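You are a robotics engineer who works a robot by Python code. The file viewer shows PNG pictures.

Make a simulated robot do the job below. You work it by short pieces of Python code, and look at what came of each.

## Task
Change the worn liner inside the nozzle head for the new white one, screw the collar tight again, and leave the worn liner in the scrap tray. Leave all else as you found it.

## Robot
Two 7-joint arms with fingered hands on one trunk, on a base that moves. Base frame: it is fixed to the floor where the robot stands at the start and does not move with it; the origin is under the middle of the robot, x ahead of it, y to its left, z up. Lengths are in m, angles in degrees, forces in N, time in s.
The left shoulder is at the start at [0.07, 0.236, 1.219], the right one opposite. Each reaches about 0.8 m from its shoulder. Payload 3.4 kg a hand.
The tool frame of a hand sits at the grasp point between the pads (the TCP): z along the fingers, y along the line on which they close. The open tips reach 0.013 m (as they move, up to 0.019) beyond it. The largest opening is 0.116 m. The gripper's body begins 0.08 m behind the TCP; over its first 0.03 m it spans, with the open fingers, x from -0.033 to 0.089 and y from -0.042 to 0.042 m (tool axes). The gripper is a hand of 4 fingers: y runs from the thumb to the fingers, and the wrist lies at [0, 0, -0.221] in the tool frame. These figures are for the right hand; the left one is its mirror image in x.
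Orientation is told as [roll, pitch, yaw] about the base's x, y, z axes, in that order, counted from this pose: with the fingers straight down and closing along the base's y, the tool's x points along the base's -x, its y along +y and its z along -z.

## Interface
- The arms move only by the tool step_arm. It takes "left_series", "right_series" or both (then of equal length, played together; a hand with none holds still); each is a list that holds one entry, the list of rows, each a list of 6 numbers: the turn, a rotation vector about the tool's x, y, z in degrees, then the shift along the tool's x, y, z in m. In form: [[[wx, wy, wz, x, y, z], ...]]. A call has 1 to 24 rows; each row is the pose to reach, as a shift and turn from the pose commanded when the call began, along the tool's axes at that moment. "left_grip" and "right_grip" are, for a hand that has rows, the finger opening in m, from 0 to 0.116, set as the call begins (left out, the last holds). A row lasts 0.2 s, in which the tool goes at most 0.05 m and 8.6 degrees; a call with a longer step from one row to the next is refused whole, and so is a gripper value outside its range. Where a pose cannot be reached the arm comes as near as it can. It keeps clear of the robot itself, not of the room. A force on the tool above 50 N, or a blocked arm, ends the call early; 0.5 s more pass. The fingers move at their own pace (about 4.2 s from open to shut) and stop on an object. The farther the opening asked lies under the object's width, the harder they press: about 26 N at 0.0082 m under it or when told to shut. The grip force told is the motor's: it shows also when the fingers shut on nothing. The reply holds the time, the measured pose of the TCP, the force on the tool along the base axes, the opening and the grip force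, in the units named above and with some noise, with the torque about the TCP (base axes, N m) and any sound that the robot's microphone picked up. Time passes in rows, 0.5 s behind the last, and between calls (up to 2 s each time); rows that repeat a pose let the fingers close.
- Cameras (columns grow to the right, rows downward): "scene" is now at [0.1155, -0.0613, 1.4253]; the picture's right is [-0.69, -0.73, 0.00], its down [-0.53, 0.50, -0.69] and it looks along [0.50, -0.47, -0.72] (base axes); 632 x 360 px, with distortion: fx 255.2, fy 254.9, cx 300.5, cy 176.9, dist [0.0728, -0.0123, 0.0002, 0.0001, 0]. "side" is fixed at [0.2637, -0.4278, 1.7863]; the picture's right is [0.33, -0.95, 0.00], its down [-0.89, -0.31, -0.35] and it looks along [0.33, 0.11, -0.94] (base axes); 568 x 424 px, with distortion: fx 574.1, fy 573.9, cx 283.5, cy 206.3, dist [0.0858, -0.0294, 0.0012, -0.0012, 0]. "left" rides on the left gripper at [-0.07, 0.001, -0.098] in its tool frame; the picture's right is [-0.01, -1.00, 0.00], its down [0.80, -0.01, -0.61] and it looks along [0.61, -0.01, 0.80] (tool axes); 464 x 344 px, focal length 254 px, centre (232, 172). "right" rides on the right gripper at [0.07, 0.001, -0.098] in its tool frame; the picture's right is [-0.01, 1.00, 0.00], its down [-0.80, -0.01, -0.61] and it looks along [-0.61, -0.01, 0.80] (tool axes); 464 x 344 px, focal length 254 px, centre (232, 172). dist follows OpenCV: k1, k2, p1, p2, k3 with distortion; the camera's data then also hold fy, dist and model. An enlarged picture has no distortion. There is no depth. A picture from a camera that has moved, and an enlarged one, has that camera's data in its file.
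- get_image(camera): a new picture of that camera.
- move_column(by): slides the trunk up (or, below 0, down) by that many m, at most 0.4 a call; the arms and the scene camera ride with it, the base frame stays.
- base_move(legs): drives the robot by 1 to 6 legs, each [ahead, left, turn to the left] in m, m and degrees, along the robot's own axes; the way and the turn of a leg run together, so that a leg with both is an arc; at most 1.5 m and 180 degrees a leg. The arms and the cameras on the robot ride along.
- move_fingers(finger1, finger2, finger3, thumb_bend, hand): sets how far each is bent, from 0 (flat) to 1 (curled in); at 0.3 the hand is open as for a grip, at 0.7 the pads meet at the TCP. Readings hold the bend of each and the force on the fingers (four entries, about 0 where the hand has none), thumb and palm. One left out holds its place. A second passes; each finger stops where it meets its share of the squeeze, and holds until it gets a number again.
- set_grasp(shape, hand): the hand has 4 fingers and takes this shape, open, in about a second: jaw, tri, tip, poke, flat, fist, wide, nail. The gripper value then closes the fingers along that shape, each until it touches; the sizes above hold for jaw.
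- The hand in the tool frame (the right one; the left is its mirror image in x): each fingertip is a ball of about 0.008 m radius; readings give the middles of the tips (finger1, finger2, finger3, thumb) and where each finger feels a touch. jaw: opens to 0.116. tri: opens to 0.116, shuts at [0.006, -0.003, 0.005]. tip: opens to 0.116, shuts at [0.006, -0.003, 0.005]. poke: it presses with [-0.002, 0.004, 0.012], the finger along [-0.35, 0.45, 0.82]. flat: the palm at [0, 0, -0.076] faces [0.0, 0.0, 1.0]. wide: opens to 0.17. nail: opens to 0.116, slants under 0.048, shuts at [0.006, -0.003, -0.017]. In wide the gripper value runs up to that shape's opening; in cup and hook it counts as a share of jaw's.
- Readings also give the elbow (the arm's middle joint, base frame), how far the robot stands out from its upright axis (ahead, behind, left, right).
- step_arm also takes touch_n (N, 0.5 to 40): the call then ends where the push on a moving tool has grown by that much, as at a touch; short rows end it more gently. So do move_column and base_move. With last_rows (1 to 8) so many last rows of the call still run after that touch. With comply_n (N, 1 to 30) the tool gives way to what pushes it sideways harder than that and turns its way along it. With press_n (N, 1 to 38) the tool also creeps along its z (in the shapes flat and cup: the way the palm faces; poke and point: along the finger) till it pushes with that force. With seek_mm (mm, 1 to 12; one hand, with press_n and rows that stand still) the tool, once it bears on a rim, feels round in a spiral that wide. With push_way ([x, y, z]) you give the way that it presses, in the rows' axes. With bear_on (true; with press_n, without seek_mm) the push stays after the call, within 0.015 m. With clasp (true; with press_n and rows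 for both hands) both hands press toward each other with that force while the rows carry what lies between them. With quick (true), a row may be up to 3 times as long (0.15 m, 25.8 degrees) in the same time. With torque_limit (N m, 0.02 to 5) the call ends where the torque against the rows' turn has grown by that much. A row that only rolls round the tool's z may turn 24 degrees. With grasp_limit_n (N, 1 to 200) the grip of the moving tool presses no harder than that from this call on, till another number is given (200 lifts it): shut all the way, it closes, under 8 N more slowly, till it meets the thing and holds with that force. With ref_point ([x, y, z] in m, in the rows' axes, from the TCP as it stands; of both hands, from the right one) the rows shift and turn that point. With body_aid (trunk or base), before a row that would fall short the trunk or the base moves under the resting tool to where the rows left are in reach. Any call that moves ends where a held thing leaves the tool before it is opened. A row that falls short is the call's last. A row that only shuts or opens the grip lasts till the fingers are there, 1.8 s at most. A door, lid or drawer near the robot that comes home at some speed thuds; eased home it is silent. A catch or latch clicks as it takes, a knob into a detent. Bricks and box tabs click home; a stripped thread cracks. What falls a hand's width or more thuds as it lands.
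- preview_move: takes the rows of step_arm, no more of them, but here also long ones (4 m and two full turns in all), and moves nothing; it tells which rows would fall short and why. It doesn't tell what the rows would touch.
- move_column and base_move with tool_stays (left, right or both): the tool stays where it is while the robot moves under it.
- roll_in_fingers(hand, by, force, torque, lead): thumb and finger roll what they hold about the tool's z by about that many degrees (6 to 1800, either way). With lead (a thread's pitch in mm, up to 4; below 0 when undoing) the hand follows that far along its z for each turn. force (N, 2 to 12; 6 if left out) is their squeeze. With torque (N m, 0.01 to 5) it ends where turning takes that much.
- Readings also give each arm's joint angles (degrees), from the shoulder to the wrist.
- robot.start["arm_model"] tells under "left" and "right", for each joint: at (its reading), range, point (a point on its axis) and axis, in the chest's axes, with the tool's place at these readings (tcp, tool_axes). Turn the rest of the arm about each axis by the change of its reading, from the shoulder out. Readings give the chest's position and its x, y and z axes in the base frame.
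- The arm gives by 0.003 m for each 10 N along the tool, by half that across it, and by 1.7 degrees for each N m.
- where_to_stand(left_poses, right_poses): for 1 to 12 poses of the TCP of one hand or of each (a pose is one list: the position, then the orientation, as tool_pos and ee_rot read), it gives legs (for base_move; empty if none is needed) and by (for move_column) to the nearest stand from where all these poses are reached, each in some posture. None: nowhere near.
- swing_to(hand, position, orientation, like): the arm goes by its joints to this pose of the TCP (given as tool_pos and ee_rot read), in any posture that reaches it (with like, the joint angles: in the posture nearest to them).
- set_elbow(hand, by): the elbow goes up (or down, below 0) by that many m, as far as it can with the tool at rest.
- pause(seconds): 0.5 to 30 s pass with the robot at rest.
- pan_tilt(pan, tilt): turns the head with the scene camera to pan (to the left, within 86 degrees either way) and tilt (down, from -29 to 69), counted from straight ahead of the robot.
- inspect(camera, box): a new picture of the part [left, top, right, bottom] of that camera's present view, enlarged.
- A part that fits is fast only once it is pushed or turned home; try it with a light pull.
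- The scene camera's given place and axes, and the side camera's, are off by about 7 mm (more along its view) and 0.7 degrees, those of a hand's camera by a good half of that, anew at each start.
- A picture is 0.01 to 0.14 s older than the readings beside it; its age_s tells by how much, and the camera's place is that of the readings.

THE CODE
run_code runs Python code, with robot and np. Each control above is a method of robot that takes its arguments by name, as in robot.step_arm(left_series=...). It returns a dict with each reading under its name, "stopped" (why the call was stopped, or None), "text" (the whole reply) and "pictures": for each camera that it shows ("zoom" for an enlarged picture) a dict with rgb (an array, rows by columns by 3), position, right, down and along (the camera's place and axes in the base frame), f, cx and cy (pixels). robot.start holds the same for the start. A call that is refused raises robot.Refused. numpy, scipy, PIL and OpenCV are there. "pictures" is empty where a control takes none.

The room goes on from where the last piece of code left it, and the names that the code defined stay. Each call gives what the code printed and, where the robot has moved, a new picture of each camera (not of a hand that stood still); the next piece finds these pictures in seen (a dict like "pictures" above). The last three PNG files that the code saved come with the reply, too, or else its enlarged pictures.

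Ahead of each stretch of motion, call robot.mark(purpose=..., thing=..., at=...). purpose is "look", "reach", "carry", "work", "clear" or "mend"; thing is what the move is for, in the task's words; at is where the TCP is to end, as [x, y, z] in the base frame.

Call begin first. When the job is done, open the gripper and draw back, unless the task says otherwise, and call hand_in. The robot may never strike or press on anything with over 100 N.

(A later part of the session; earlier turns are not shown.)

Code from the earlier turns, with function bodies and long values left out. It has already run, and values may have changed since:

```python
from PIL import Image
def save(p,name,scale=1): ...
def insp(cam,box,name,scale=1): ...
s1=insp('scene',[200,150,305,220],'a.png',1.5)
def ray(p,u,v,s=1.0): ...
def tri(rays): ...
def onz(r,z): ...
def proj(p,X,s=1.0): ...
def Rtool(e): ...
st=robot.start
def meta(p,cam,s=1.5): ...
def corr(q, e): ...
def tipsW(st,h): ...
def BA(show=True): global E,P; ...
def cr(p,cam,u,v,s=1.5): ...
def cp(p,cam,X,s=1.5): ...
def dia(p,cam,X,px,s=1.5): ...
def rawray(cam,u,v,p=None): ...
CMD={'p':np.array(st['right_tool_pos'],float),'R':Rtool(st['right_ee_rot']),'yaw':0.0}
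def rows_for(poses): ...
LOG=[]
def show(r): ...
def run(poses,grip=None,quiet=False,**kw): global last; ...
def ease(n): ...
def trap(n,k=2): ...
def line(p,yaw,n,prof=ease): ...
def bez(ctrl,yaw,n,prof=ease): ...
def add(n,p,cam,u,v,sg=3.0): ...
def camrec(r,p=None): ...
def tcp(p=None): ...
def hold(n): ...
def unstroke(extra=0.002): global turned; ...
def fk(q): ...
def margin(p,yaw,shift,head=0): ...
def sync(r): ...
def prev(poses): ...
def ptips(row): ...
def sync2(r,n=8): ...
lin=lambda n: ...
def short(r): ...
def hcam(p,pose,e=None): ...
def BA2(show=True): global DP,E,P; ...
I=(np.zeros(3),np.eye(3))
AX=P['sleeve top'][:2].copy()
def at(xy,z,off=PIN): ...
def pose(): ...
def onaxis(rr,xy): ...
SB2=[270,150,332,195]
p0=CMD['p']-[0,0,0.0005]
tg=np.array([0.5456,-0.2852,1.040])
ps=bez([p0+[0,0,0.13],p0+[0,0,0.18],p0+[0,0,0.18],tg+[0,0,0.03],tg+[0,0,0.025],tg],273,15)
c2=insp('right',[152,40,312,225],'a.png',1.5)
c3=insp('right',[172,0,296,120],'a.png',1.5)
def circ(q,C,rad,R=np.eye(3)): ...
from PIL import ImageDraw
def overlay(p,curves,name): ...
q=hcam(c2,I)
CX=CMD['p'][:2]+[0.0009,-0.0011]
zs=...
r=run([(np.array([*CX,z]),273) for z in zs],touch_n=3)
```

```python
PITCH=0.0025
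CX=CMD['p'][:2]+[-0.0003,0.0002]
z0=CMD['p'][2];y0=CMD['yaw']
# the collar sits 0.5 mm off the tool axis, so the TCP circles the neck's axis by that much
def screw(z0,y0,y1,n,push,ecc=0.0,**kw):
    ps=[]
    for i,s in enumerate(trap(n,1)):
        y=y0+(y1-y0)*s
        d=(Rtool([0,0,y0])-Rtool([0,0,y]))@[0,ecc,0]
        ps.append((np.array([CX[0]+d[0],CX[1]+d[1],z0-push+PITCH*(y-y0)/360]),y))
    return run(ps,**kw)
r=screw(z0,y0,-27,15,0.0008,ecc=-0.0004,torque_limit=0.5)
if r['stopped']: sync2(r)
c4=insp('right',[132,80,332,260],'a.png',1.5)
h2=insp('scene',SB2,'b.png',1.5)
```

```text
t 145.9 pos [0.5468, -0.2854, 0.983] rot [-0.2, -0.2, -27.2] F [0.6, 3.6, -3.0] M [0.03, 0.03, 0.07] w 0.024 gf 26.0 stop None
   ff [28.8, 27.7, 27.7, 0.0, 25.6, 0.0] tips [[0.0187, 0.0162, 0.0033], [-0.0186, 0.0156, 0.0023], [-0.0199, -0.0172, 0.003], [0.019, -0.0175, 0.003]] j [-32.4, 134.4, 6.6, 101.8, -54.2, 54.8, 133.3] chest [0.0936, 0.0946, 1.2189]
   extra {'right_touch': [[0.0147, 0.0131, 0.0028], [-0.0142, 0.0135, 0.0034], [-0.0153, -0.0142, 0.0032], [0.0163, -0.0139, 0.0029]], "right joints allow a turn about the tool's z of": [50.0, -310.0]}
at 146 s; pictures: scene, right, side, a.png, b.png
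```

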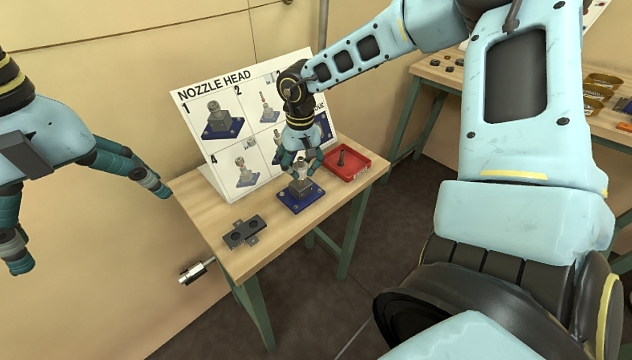

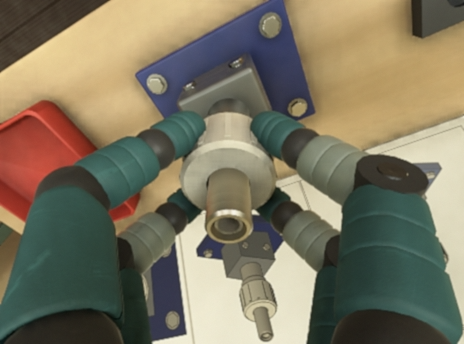

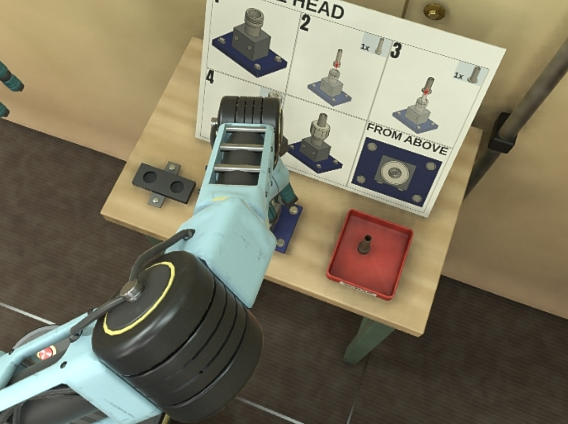

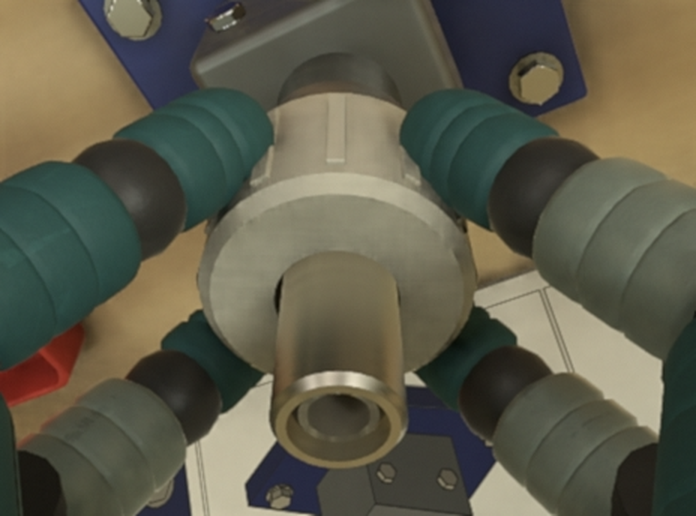

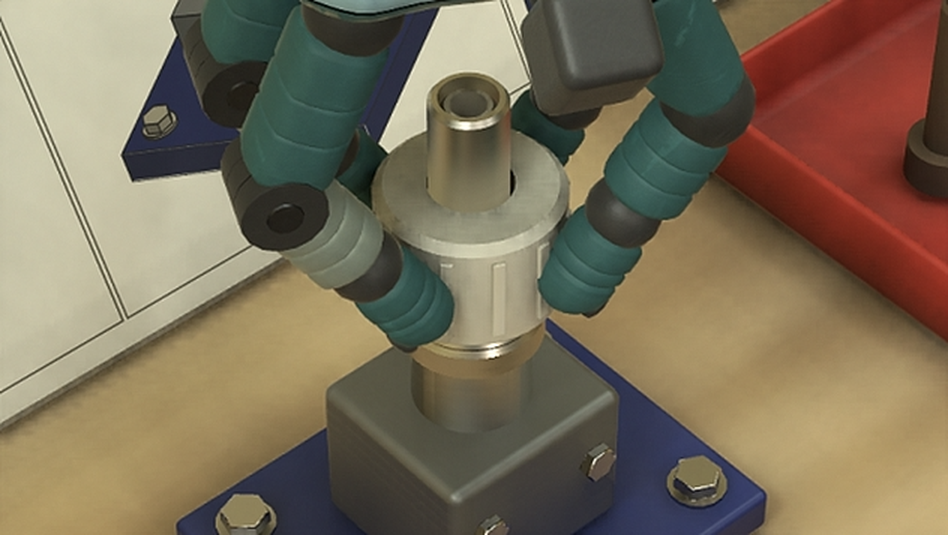

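```python
CX=np.array([0.5460,-0.2857]);zc=0.9830;screwed=300
def regrip(y=273):
    n=int(np.ceil(abs(y-CMD['yaw'])/23.5))+1
    r=run(hold(3)+line([*CX,zc],y,n,lambda n:trap(n,1)),grip=0.040,quiet=True)
    assert r['stopped'] is None and not short(r),r['text']
    r=run(hold(1),grip=0.0)
    assert r['stopped'] is None and r['right_width']>0.015
    return r
regrip()
r=screw(zc,273,-27,15,0.0,torque_limit=0.4)
if r['stopped']: sync2(r)
screwed+=273-CMD['yaw'];zc=CMD['p'][2];print(screwed,zc)
c4=insp('right',[132,80,332,260],'a.png',1.5)
h2=insp('scene',SB2,'b.png',1.5)
```

```text
t 153.0 pos [0.5466, -0.2851, 0.9844] rot [0.1, 0.1, -87.0] F [-1.2, 0.9, -0.7] M [-0.02, -0.03, 0.05] w 0.023 gf 26.1 stop None
   ff [24.3, 24.8, 23.6, 0.1, 24.6, 0.0] tips [[0.0191, 0.017, 0.0035], [-0.0188, 0.0164, 0.0037], [-0.02, -0.0169, 0.0043], [0.0205, -0.0158, 0.0027]] j [-46.5, 113.5, 34.6, 101.8, -76.8, 73.0, -157.6] chest [0.0934, 0.0952, 1.2197]
   extra {'left_mean force': [-0.06, -0.06, 0.01], 'right_mean force': [-0.29, 0.43, 0.36], 'right_touch': [[0.0149, 0.0133, 0.0039], [-0.0155, 0.0139, 0.0043], [-0.0154, -0.0139, 0.004], [0.0165, -0.0111, 0.0033]], "right joints allow a turn about the tool's z of": [350.0, -10.0]}
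t 156.6 pos [0.5464, -0.2853, 0.9795] rot [0.2, 0.1, -26.9] F [-2.6, 2.3, 0.3] M [-0.02, 0.0, 0.05] w 0.0221 gf 26.1 stop None
   ff [26.1, 24.3, 25.1, 0.0, 24.4, 0.1] tips [[0.0191, 0.017, 0.0035], [-0.0188, 0.0164, 0.0037], [-0.02, -0.0169, 0.0043], [0.0188, -0.0165, 0.0032]] j [-32.7, 134.3, 6.5, 101.7, -53.9, 54.5, 132.8] chest [0.0934, 0.0937, 1.2178]
   extra {'right_touch': [[0.015, 0.0133, 0.0038], [-0.015, 0.0141, 0.0045], [-0.015, -0.0141, 0.0043], [0.0164, -0.0134, 0.0024]], "right joints allow a turn about the tool's z of": [50.0, -310.0]}
600.0 0.9809166666666667
at 157 s; pictures: scene, right, side, a.png, b.png
```

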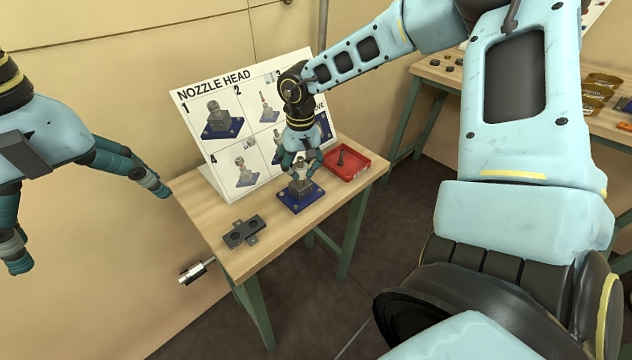

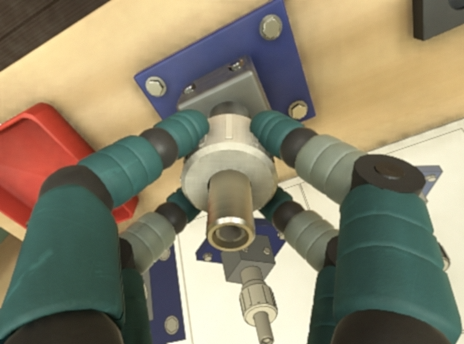

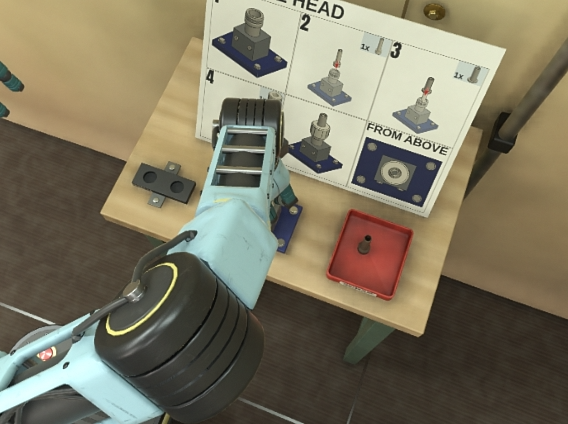

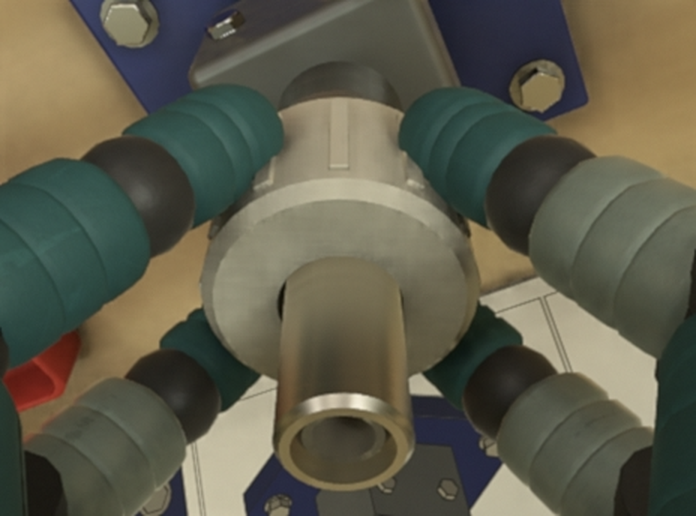

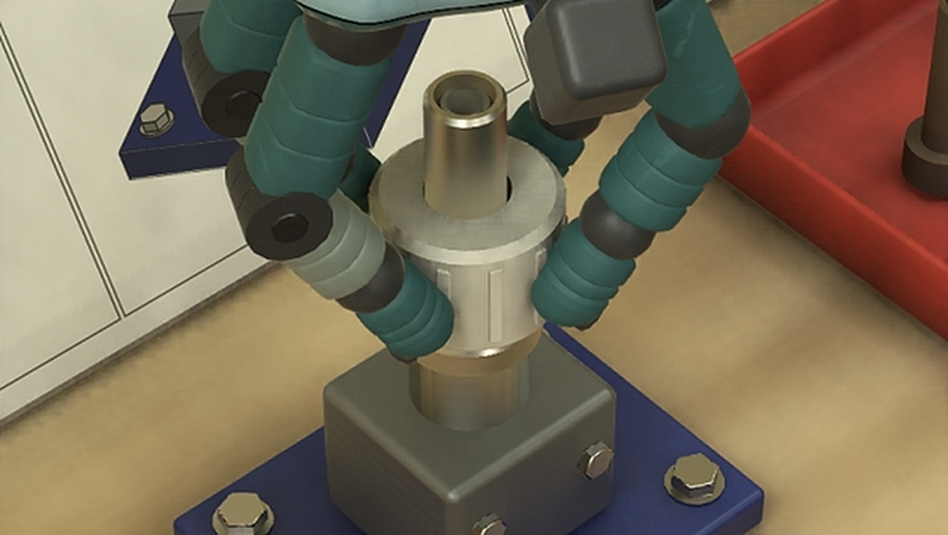

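```python
CX=np.array([0.5458,-0.2855])
regrip()
r=screw(zc,273,-27,15,0.0,torque_limit=0.4)
if r['stopped']: sync2(r)
screwed+=273-CMD['yaw'];zc=CMD['p'][2];print(screwed,zc)
c4=insp('right',[132,80,332,260],'a.png',1.5)
h2=insp('scene',SB2,'b.png',1.5)
```

```text
t 163.1 pos [0.5462, -0.2862, 0.9814] rot [0.1, 0.0, -86.8] F [0.6, -0.4, -0.7] M [0.0, 0.01, 0.07] w 0.0251 gf 18.6 stop None
   ff [16.6, 15.3, 15.6, 0.1, 14.0, 0.0] tips [[0.019, 0.0176, 0.0035], [-0.0188, 0.0162, 0.0038], [-0.019, -0.0178, 0.0039], [0.0197, -0.0168, 0.0036]] j [-46.0, 113.8, 33.8, 101.8, -76.6, 72.6, -157.8] chest [0.0926, 0.0935, 1.2189]
   extra {'left_mean force': [0.07, -0.08, -0.13], 'right_mean force': [0.03, -0.2, 0.29], 'right_touch': [[0.0154, 0.0141, 0.0041], [-0.0151, 0.0127, 0.0036], [-0.0146, -0.0139, 0.0042], [0.0143, -0.0133, 0.0037]], "right joints allow a turn about the tool's z of": [350.0, -10.0]}
t 166.7 pos [0.5459, -0.2847, 0.979] rot [0.4, 0.1, -27.1] F [-1.6, 1.5, -0.7] M [0.0, 0.0, 0.02] w 0.0246 gf 25.7 stop None
   ff [25.9, 23.1, 23.8, 0.0, 22.5, 0.0] tips [[0.0193, 0.0178, 0.003], [-0.0186, 0.016, 0.0036], [-0.0185, -0.0167, 0.0041], [0.019, -0.017, 0.0027]] j [-33.4, 133.1, 7.6, 101.5, -55.1, 55.1, 133.4] chest [0.0924, 0.0939, 1.2187]
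   extra {'right_touch': [[0.0145, 0.0139, 0.0029], [-0.0143, 0.0127, 0.0037], [-0.0153, -0.0135, 0.0038], [0.0162, -0.0141, 0.0029]], "right joints allow a turn about the tool's z of": [50.0, -310.0]}
900.0 0.9788333333333333
at 167 s; pictures: scene, side, a.png, b.png
```

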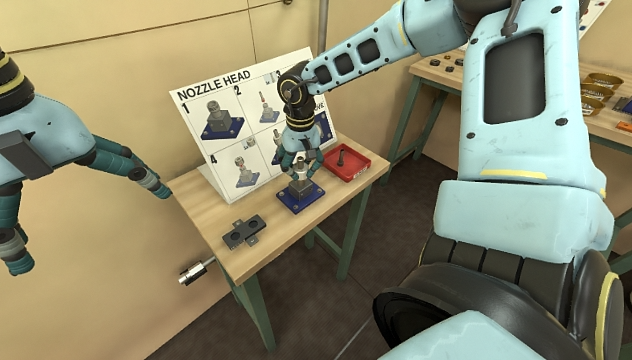

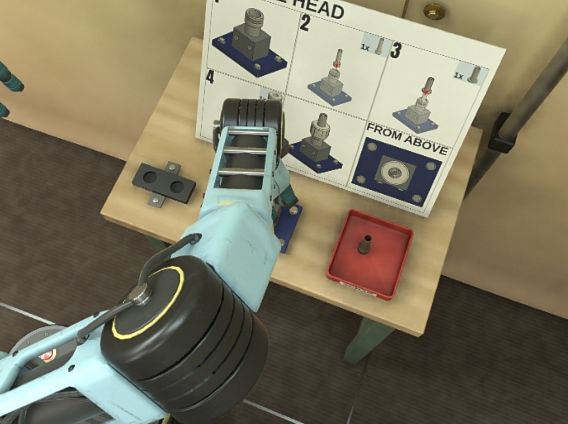

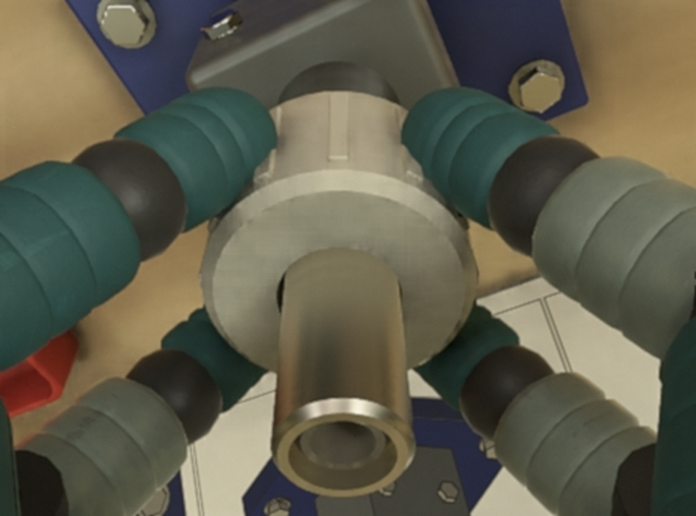

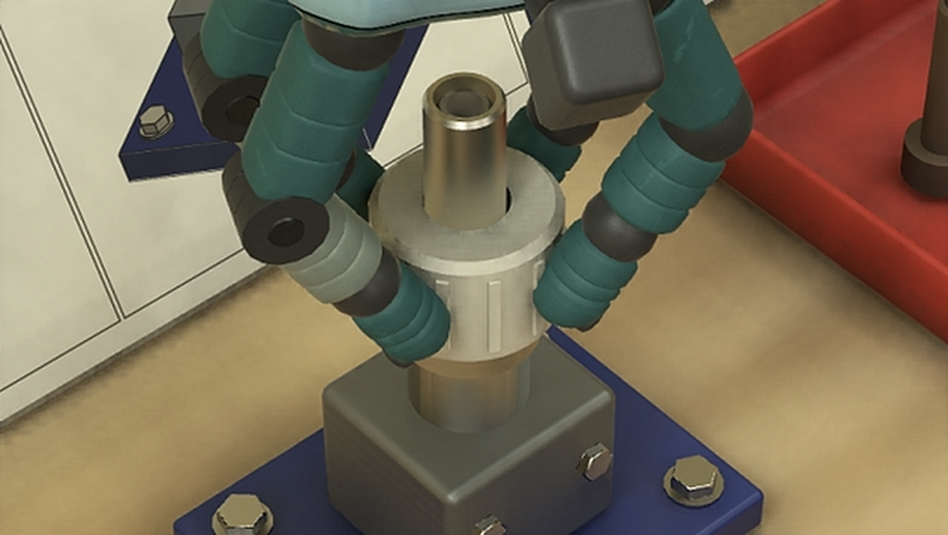

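```python
CX=np.array([0.5457,-0.2854])
regrip(153)
ys=[145,130,113,98,87,79]+list(np.arange(73,-28,-6))
ys=ys[:24]
r=run([(np.array([*CX,zc+PITCH*(y-153)/360]),float(y)) for y in ys],torque_limit=0.5)
sync2(r);print(r['text'][r['text'].find('right_tool_pos'):])
c4=insp('right',[132,80,332,260],'a.png',1.5)
h2=insp('scene',SB2,'b.png',1.5)
```

```text
t 173.2 pos [0.5471, -0.2858, 0.9779] rot [0.2, -0.2, 152.8] F [-1.2, 0.2, 0.2] M [-0.05, 0.05, -0.04] w 0.0204 gf 25.9 stop None
   ff [24.2, 27.6, 23.9, 0.1, 26.5, 0.0] tips [[0.0193, 0.0164, 0.0036], [-0.0192, 0.0172, 0.0045], [-0.0195, -0.0169, 0.0041], [0.0193, -0.0147, 0.0031]] j [-41.9, 117.9, 26.5, 101.5, -72.6, 68.6, -38.5] chest [0.0928, 0.0941, 1.2189]
   extra {'left_mean force': [-0.02, 0.13, 0.13], 'right_mean force': [-0.4, -0.26, 0.0], 'right_touch': [[0.0147, 0.0137, 0.004], [-0.0155, 0.0138, 0.004], [-0.0151, -0.0141, 0.0037], [0.0171, -0.0122, 0.0031]], "right joints allow a turn about the tool's z of": [230.0, -130.0]}
t 179.2 pos [0.546, -0.2866, 0.9772] rot [0.2, -0.1, -22.9] F [-0.5, 0.3, -2.4] M [-0.05, -0.03, 0.01] w 0.0205 gf 26.1 stop None
   ff [25.5, 26.7, 27.1, 0.0, 27.3, 0.0] tips [[0.0193, 0.0164, 0.0036], [-0.0192, 0.0172, 0.0045], [-0.0195, -0.0169, 0.0041], [0.02, -0.0158, 0.0045]] j [-33.5, 132.0, 8.5, 102.1, -57.2, 55.6, 130.8] chest [0.0935, 0.094, 1.2184]
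   extra {'right_touch': [[0.0153, 0.0124, 0.0044], [-0.0151, 0.0137, 0.004], [-0.0151, -0.0141, 0.0036], [0.016, -0.0123, 0.0034]], "right joints allow a turn about the tool's z of": [50.0, -310.0]}
sync [ 0.5456 -0.2854  0.9778] [  0.1084  -0.1404 -23.0089] rms 0.88 read [0.546, -0.2866, 0.9772] [0.2, -0.1, -22.9]
right_tool_pos: [0.546, -0.2866, 0.9772]
right_ee_rot: [0.2, -0.1, -22.9]
right_force: [-0.5, 0.3, -2.4]
right_moment: [-0.05, -0.03, 0.01]
right_width: 0.0205
right_grasp_force: 26.1
right_shape: jaw
right_bend: [0.64, 0.64, 0.64, 0.64]
right_finger forces: [25.5, 26.7, 27.1, 0.0, 27.3, 0.0]
right_fingertips: [[0.0193, 0.0164, 0.0036], [-0.0192, 0.0172, 0.0045], [-0.0195, -0.0169, 0.0041], [0.02, -0.0158, 0.0045]]
right_touch: [[0.0153, 0.0124, 0.0044], [-0.0151, 0.0137, 0.004], [-0.0151, -0.0141, 0.0036], [0.016, -0.0123, 0.0034]]
right_joint angles: [-33.5, 132.0, 8.5, 102.1, -57.2, 55.6, 130.8]
right_elbow: [0.2838, -0.3408, 1.3546]
right joints allow a turn about the tool's z of: [50.0, -310.0]
trunk travel left (down, up): [-0.725, 0.215]
robot x, y, heading: [0.0862, 0.0975, 0.1]
stands out: [0.507, 0.263, 0.317, 0.512]
chest position: [0.0935, 0.094, 1.2184]
chest axes: [[1.0, 0.0014, -0.0036], [-0.0014, 1.0, 0.0021], [0.0036, -0.0021, 1.0]]
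head pan, tilt: [-43.5, 46.3]
at 179 s; pictures: scene, right, side, a.png, b.png
```

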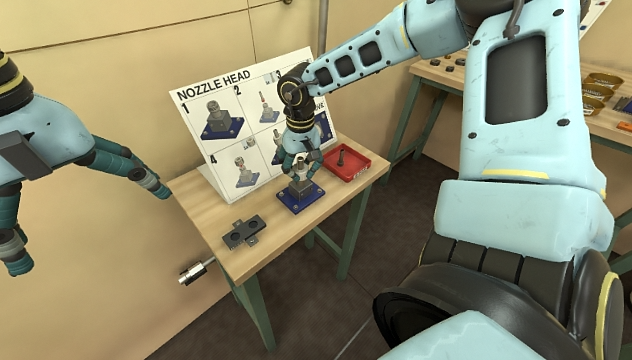

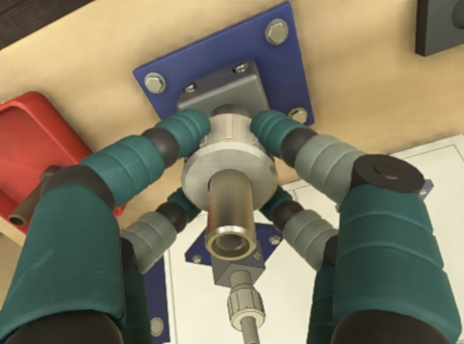

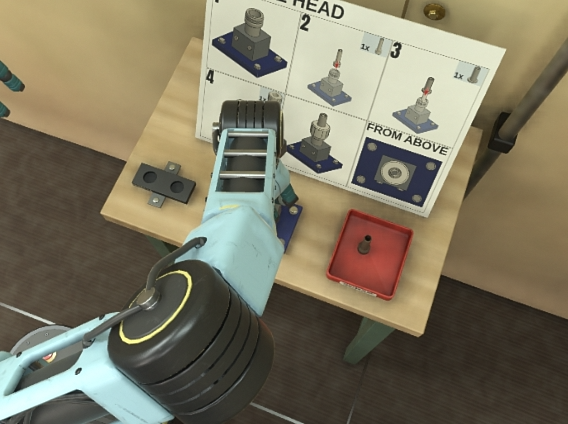

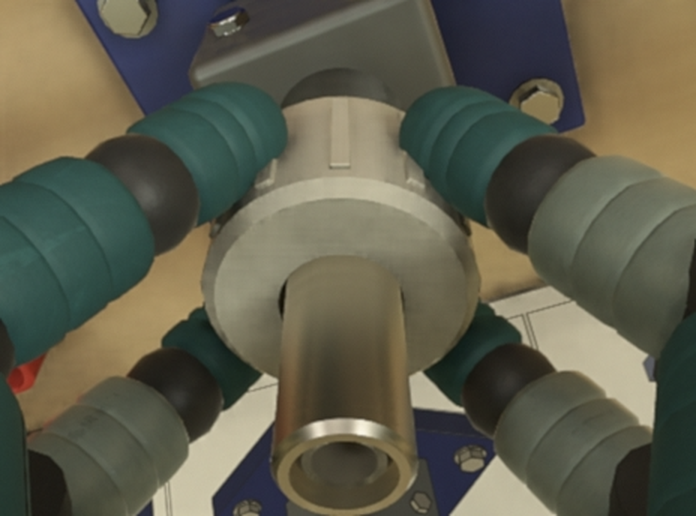

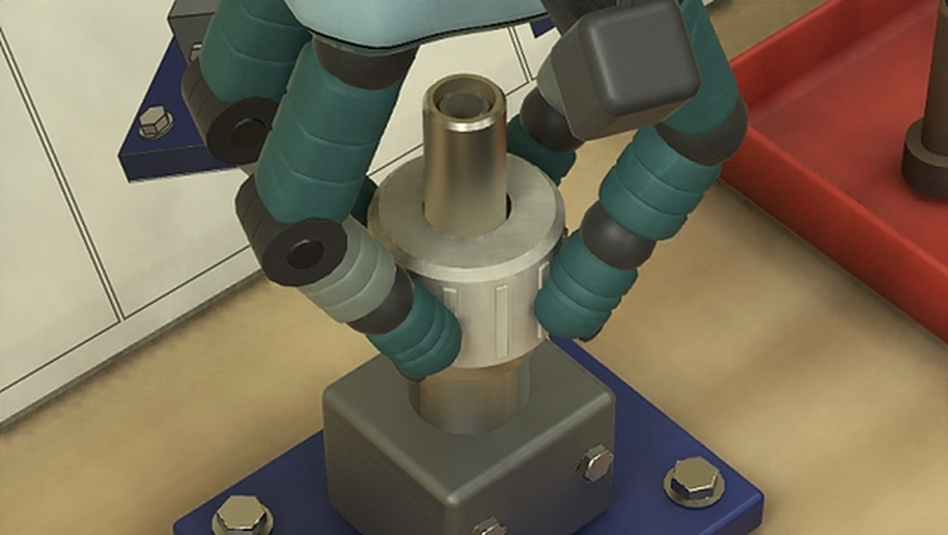

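```python
screwed=1076;zc=CMD['p'][2]-0.0004
ys=np.arange(-27,-64,-4)
r=run([(np.array([*CX,zc+PITCH*(y+23)/360]),float(y)) for y in ys],torque_limit=0.5)
sync2(r);screwed+=-23-CMD['yaw'];print(screwed)
c4=insp('right',[132,100,332,280],'a.png',1.5)
h2=insp('scene',SB2,'b.png',1.5)
```

```text
t 182.1 pos [0.5461, -0.2864, 0.9768] rot [-0.2, 0.2, -60.3] F [0.0, -1.2, -1.4] M [-0.07, 0.0, 0.31] w 0.0199 gf 26.1 stop stopped in row 10 (right hand): the torque grew by the amount asked; the commanded pose is now the measured one
   ff [31.0, 28.7, 34.4, 0.0, 29.9, 0.0] tips [[0.0188, 0.0162, 0.0046], [-0.0192, 0.0172, 0.0045], [-0.0195, -0.0169, 0.0041], [0.0189, -0.0161, 0.0043]] j [-33.3, 137.6, 4.1, 101.5, -50.0, 51.7, 164.3] chest [0.0938, 0.0942, 1.2192]
   extra {'right_touch': [[0.0147, 0.0123, 0.0035], [-0.0169, 0.0143, 0.0034], [-0.0141, -0.0142, 0.0043], [0.0153, -0.013, 0.0034]], "right joints allow a turn about the tool's z of": [10.0, -350.0], 'stopped in row 10 (right hand)': 'the torque grew by the amount asked; the commanded pose is now the measured one'}
sync [ 0.5457 -0.2852  0.9754] [ -0.0248  -0.0311 -60.8591] rms 1.0 read [0.5461, -0.2864, 0.9768] [-0.2, 0.2, -60.3]
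1113.8590867811506
at 182 s; pictures: scene, right, side, a.png, b.png
```

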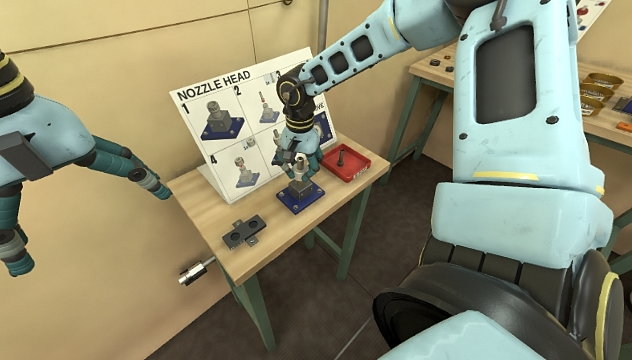

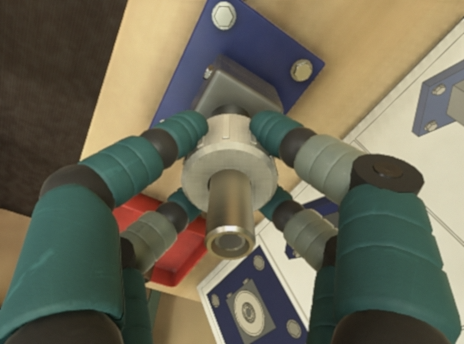

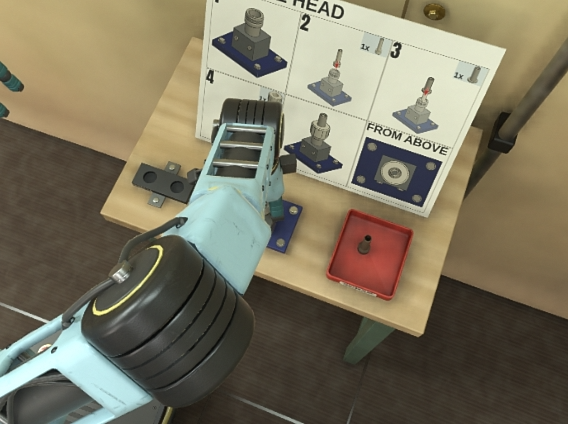

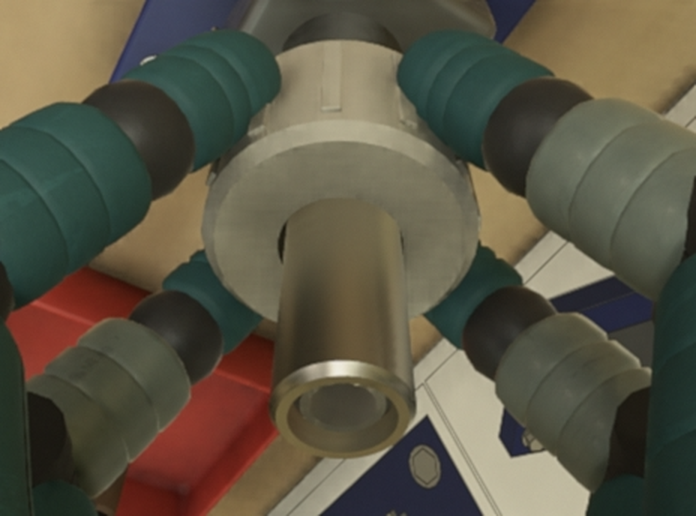

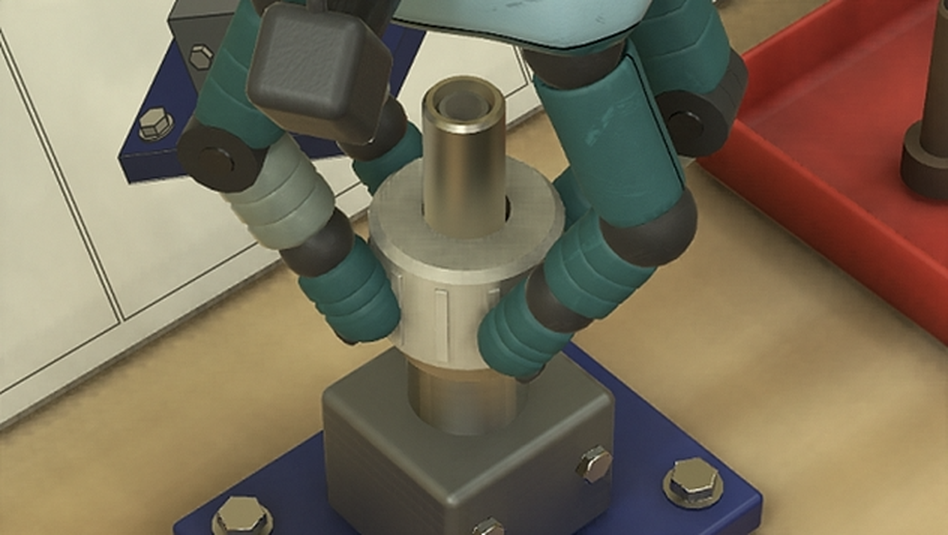

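```python
before=h2
p0=CMD['p'].copy();y0=CMD['yaw']
r=run([(p0,y0-d) for d in (1.5,3,4.5)],torque_limit=0.6)
sync2(r)
print([l for l in r['text'].split('\n') if not l.startswith(('left','right'))])
c5=insp('right',[132,100,332,280],'a.png',1.5)
h2=insp('scene',SB2,'b.png',1.5)
```

```text
t 183.3 pos [0.5461, -0.2864, 0.9767] rot [-0.2, 0.0, -64.0] F [1.2, -2.4, 0.0] M [0.0, -0.01, 0.75] w 0.0204 gf 26.6 stop None
   ff [35.5, 28.1, 39.8, 0.1, 29.2, 0.0] tips [[0.0188, 0.0162, 0.0046], [-0.0192, 0.0172, 0.0045], [-0.0195, -0.0169, 0.0041], [0.0189, -0.0169, 0.0043]] j [-33.2, 138.5, 3.5, 101.7, -49.2, 51.1, 167.6] chest [0.0939, 0.0941, 1.2191]
   extra {'right_touch': [[0.0156, 0.0132, 0.0037], [-0.0159, 0.014, 0.0042], [-0.0154, -0.0135, 0.0048], [0.0164, -0.0137, 0.0036]], "right joints allow a turn about the tool's z of": [10.0, -350.0]}
sync [ 0.5456 -0.2852  0.9755] [ -0.0589  -0.0604 -65.3655] rms 1.48 read [0.5461, -0.2864, 0.9767] [-0.2, 0.0, -64.0]
['clock: 183.3', 'trunk travel left (down, up): [-0.726, 0.214]', 'robot x, y, heading: [0.0862, 0.0975, 0.1]', 'stands out: [0.519, 0.263, 0.318, 0.488]', 'chest position: [0.0939, 0.0941, 1.2191]', 'chest axes: [[1.0, 0.0014, -0.003], [-0.0014, 1.0, 0.0018], [0.003, -0.0018, 1.0]]', 'head pan, tilt: [-43.5, 46.3]']
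at 183 s; pictures: scene, right, side, a.png, b.png
```

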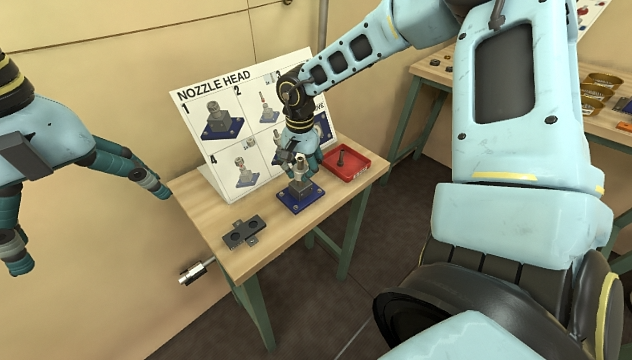

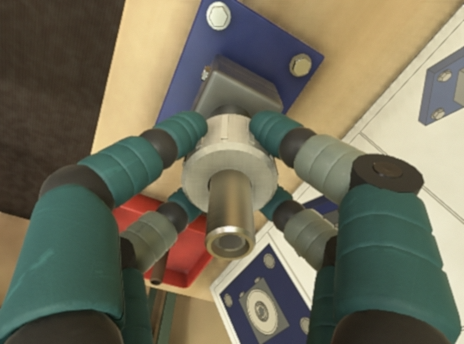

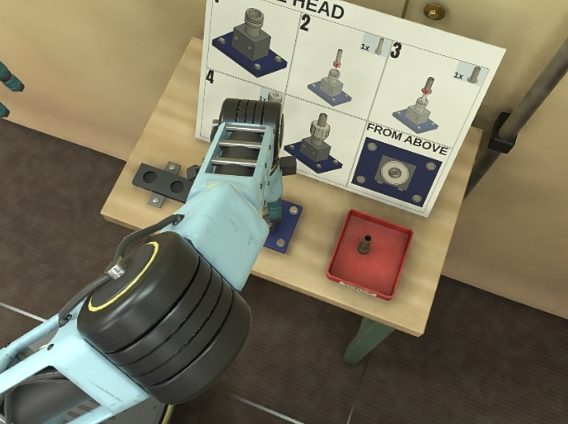

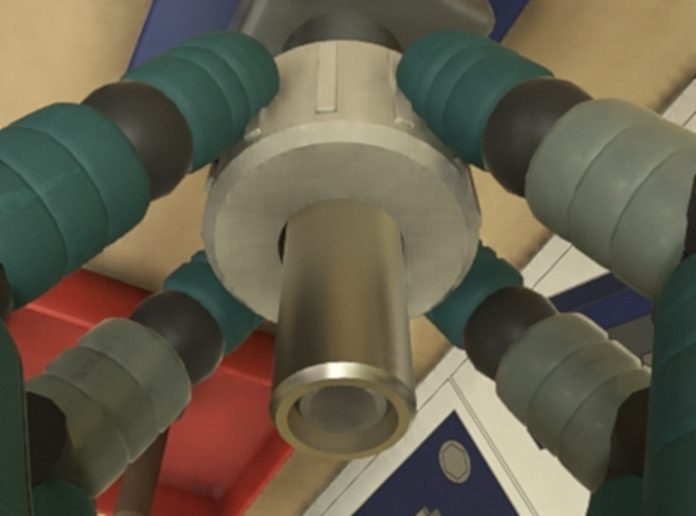

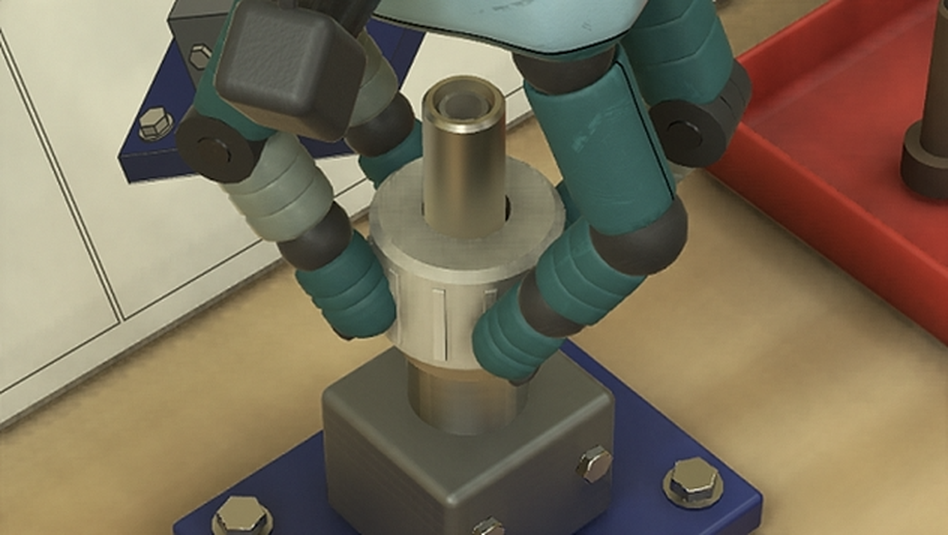

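```python
p0=CMD['p'].copy();tg=np.array([0.42,-0.36,1.10])
robot.mark(purpose='clear',thing='collar',at=tg.tolist())
ps=bez([p0+[0,0,0.08],p0+[0,0,0.11],p0+[0,0,0.125],tg],-20,13)
y0=CMD['yaw'];ps=[(p,y0+(-20-y0)*s) for (p,_),s in zip(ps,[0,0,0,0,0.04,0.14,0.29,0.46,0.63,0.78,0.9,0.97,1])]
print(np.array([p for p,_ in ps]))
assert 'every row' in prev(ps)['text']
r=run(hold(3)+ps,grip=0.10)
e1=insp('side',[215,175,310,255],'a.png',1.5)
e2=insp('scene',[215,135,385,260],'b.png',1.5)
e3=insp('side',[100,130,440,340],'c.png',1.5)
```

```text
[[ 0.5456 -0.2852  0.9791]
 [ 0.5456 -0.2852  0.9896]
 [ 0.5456 -0.2852  1.0063]
 [ 0.5454 -0.2854  1.0284]
 [ 0.5439 -0.2862  1.0544]
 [ 0.5345 -0.2918  1.0803]
 [ 0.512  -0.3052  1.0931]
 [ 0.4878 -0.3197  1.0975]
 [ 0.4654 -0.333   1.0992]
 [ 0.4464 -0.3443  1.0998]
 [ 0.432  -0.3528  1.1   ]
 [ 0.4231 -0.3582  1.1   ]
 [ 0.42   -0.36    1.1   ]]
t 189.0 pos [0.4189, -0.3605, 1.0985] rot [0.0, 0.1, -20.3] F [-0.6, -0.7, 0.1] M [0.03, -0.01, 0.01] w 0.0995 gf 0.0 stop None
   ff [0.0, 0.0, 0.0, 0.0, 0.1, 0.0] tips [[0.0187, 0.0585, 0.0048], [-0.0185, 0.0584, 0.0045], [-0.0195, -0.0578, 0.0043], [0.0194, -0.0582, 0.0052]] j [24.0, 129.0, -27.7, 116.7, -57.3, 76.7, 115.4] chest [0.0928, 0.0944, 1.2186]
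   extra {"right joints allow a turn about the tool's z of": [70.0, -290.0]}
at 189 s; pictures: scene, right, side, a.png, b.png, c.png
```

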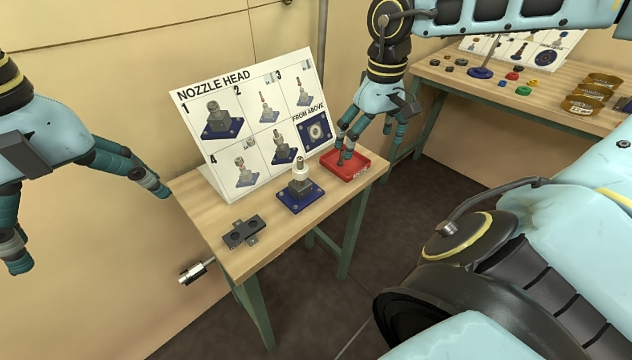

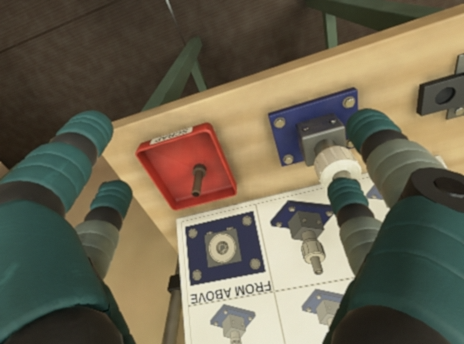

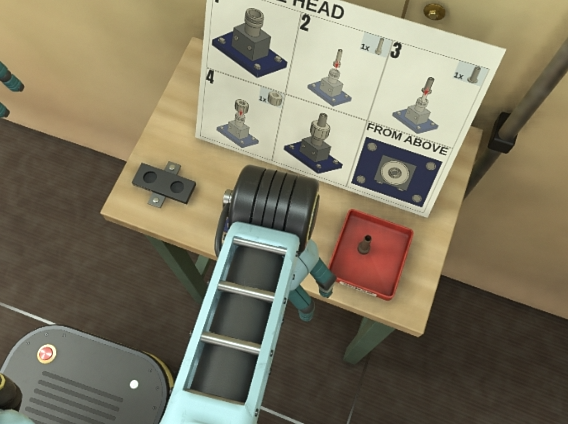

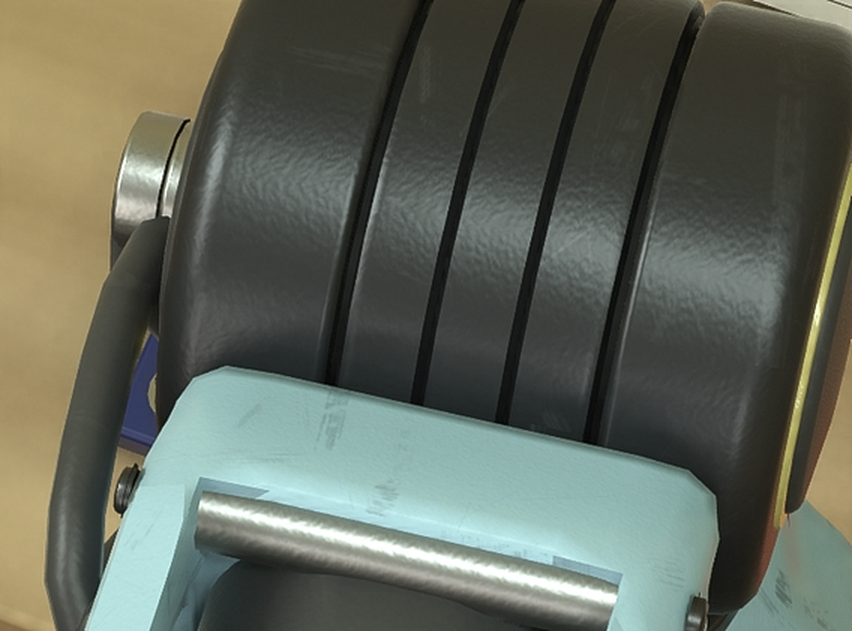

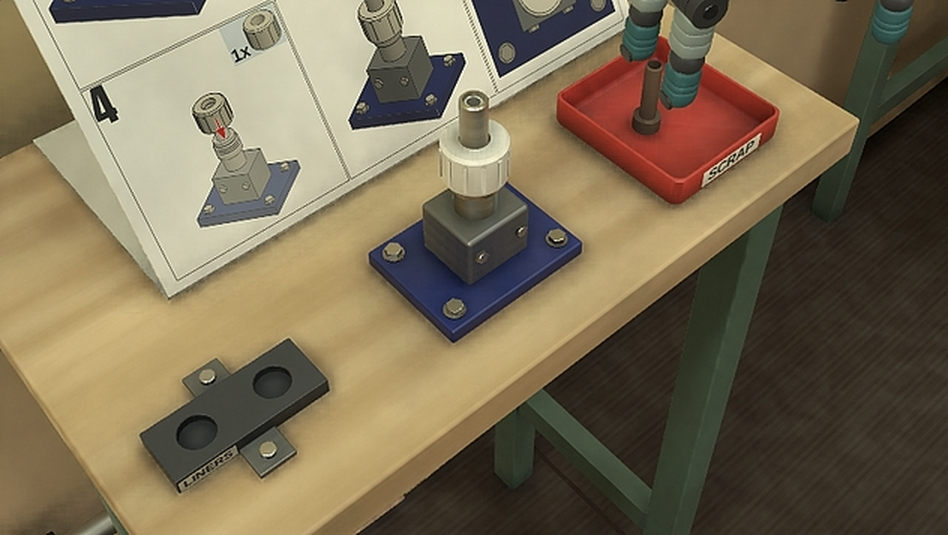

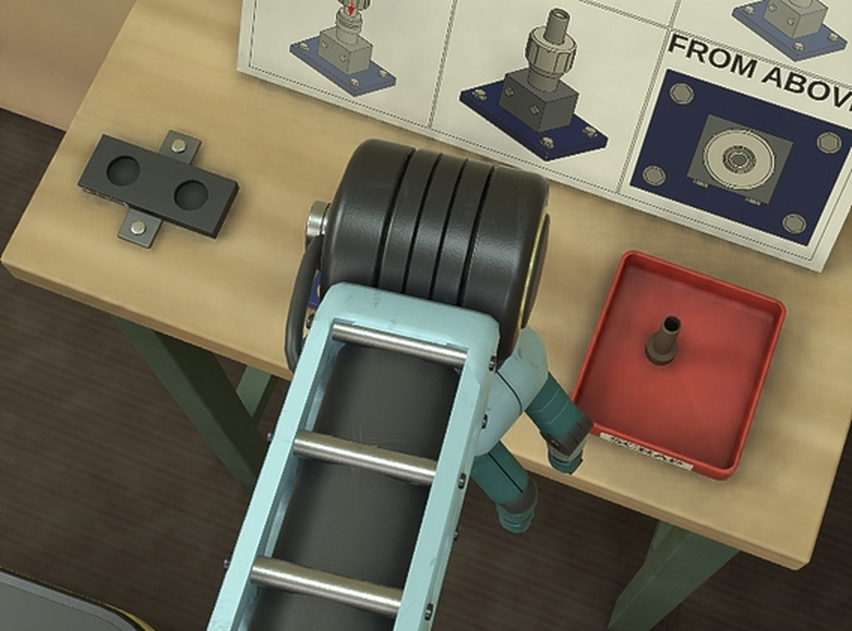

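```python
e4=insp('scene',[266,150,336,200],'a.png',1.5)
q=corr(meta(e4,'scene'),E['scene'])
overlay(e4,[circ(q,P['collar top'],0.019),circ(q,P['sleeve top'],0.0078),circ(q,P['bolt far-left'],0.004),circ(q,P['bolt near-right'],0.004)],'a.png')
q=corr(meta(s1,'scene'),E['scene'])
overlay(s1,[circ(q,P['collar top'],0.019),circ(q,P['sleeve top'],0.0078),circ(q,P['bolt far-left'],0.004),circ(q,P['bolt near-right'],0.004)],'b.png')
print({k for a in LOG for k in a if k not in st})
```

```text
{'right hand out of reach, approached as far as the arm can', 'stopped in row 7 (right hand)', 'left_mean force', "right joints allow a turn about the tool's z of", 'right_touch', 'right_mean force', 'stopped in row 12 (right hand)', 'stopped in row 8 (right hand)', 'stopped in row 21 (right hand)', 'stopped in row 10 (right hand)'}
at 189 s; pictures: a.png, b.png
```

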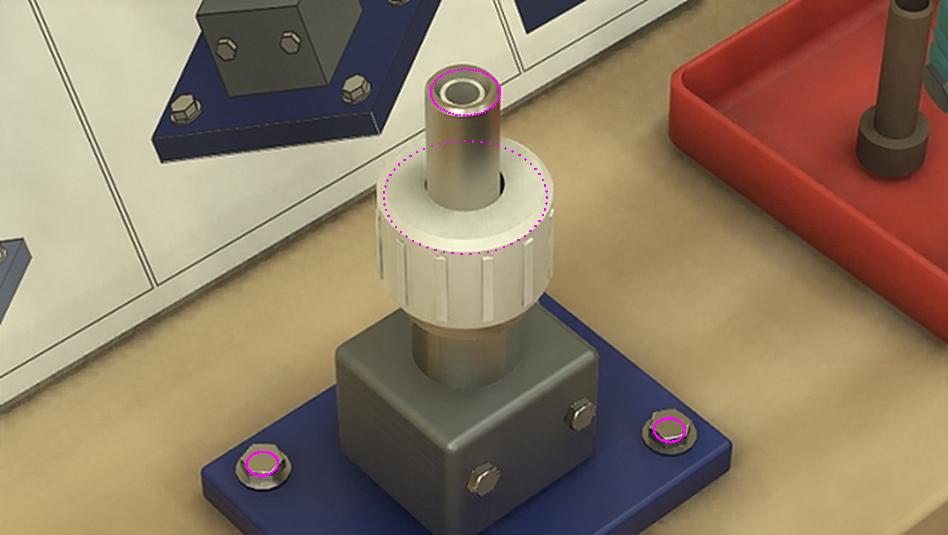

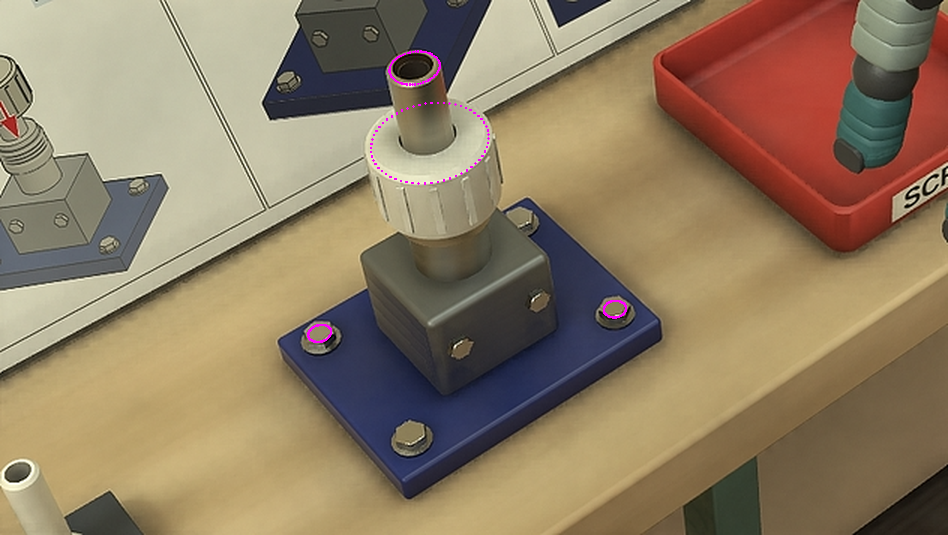

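Request:
hand_in()

```text
Handed in.
```

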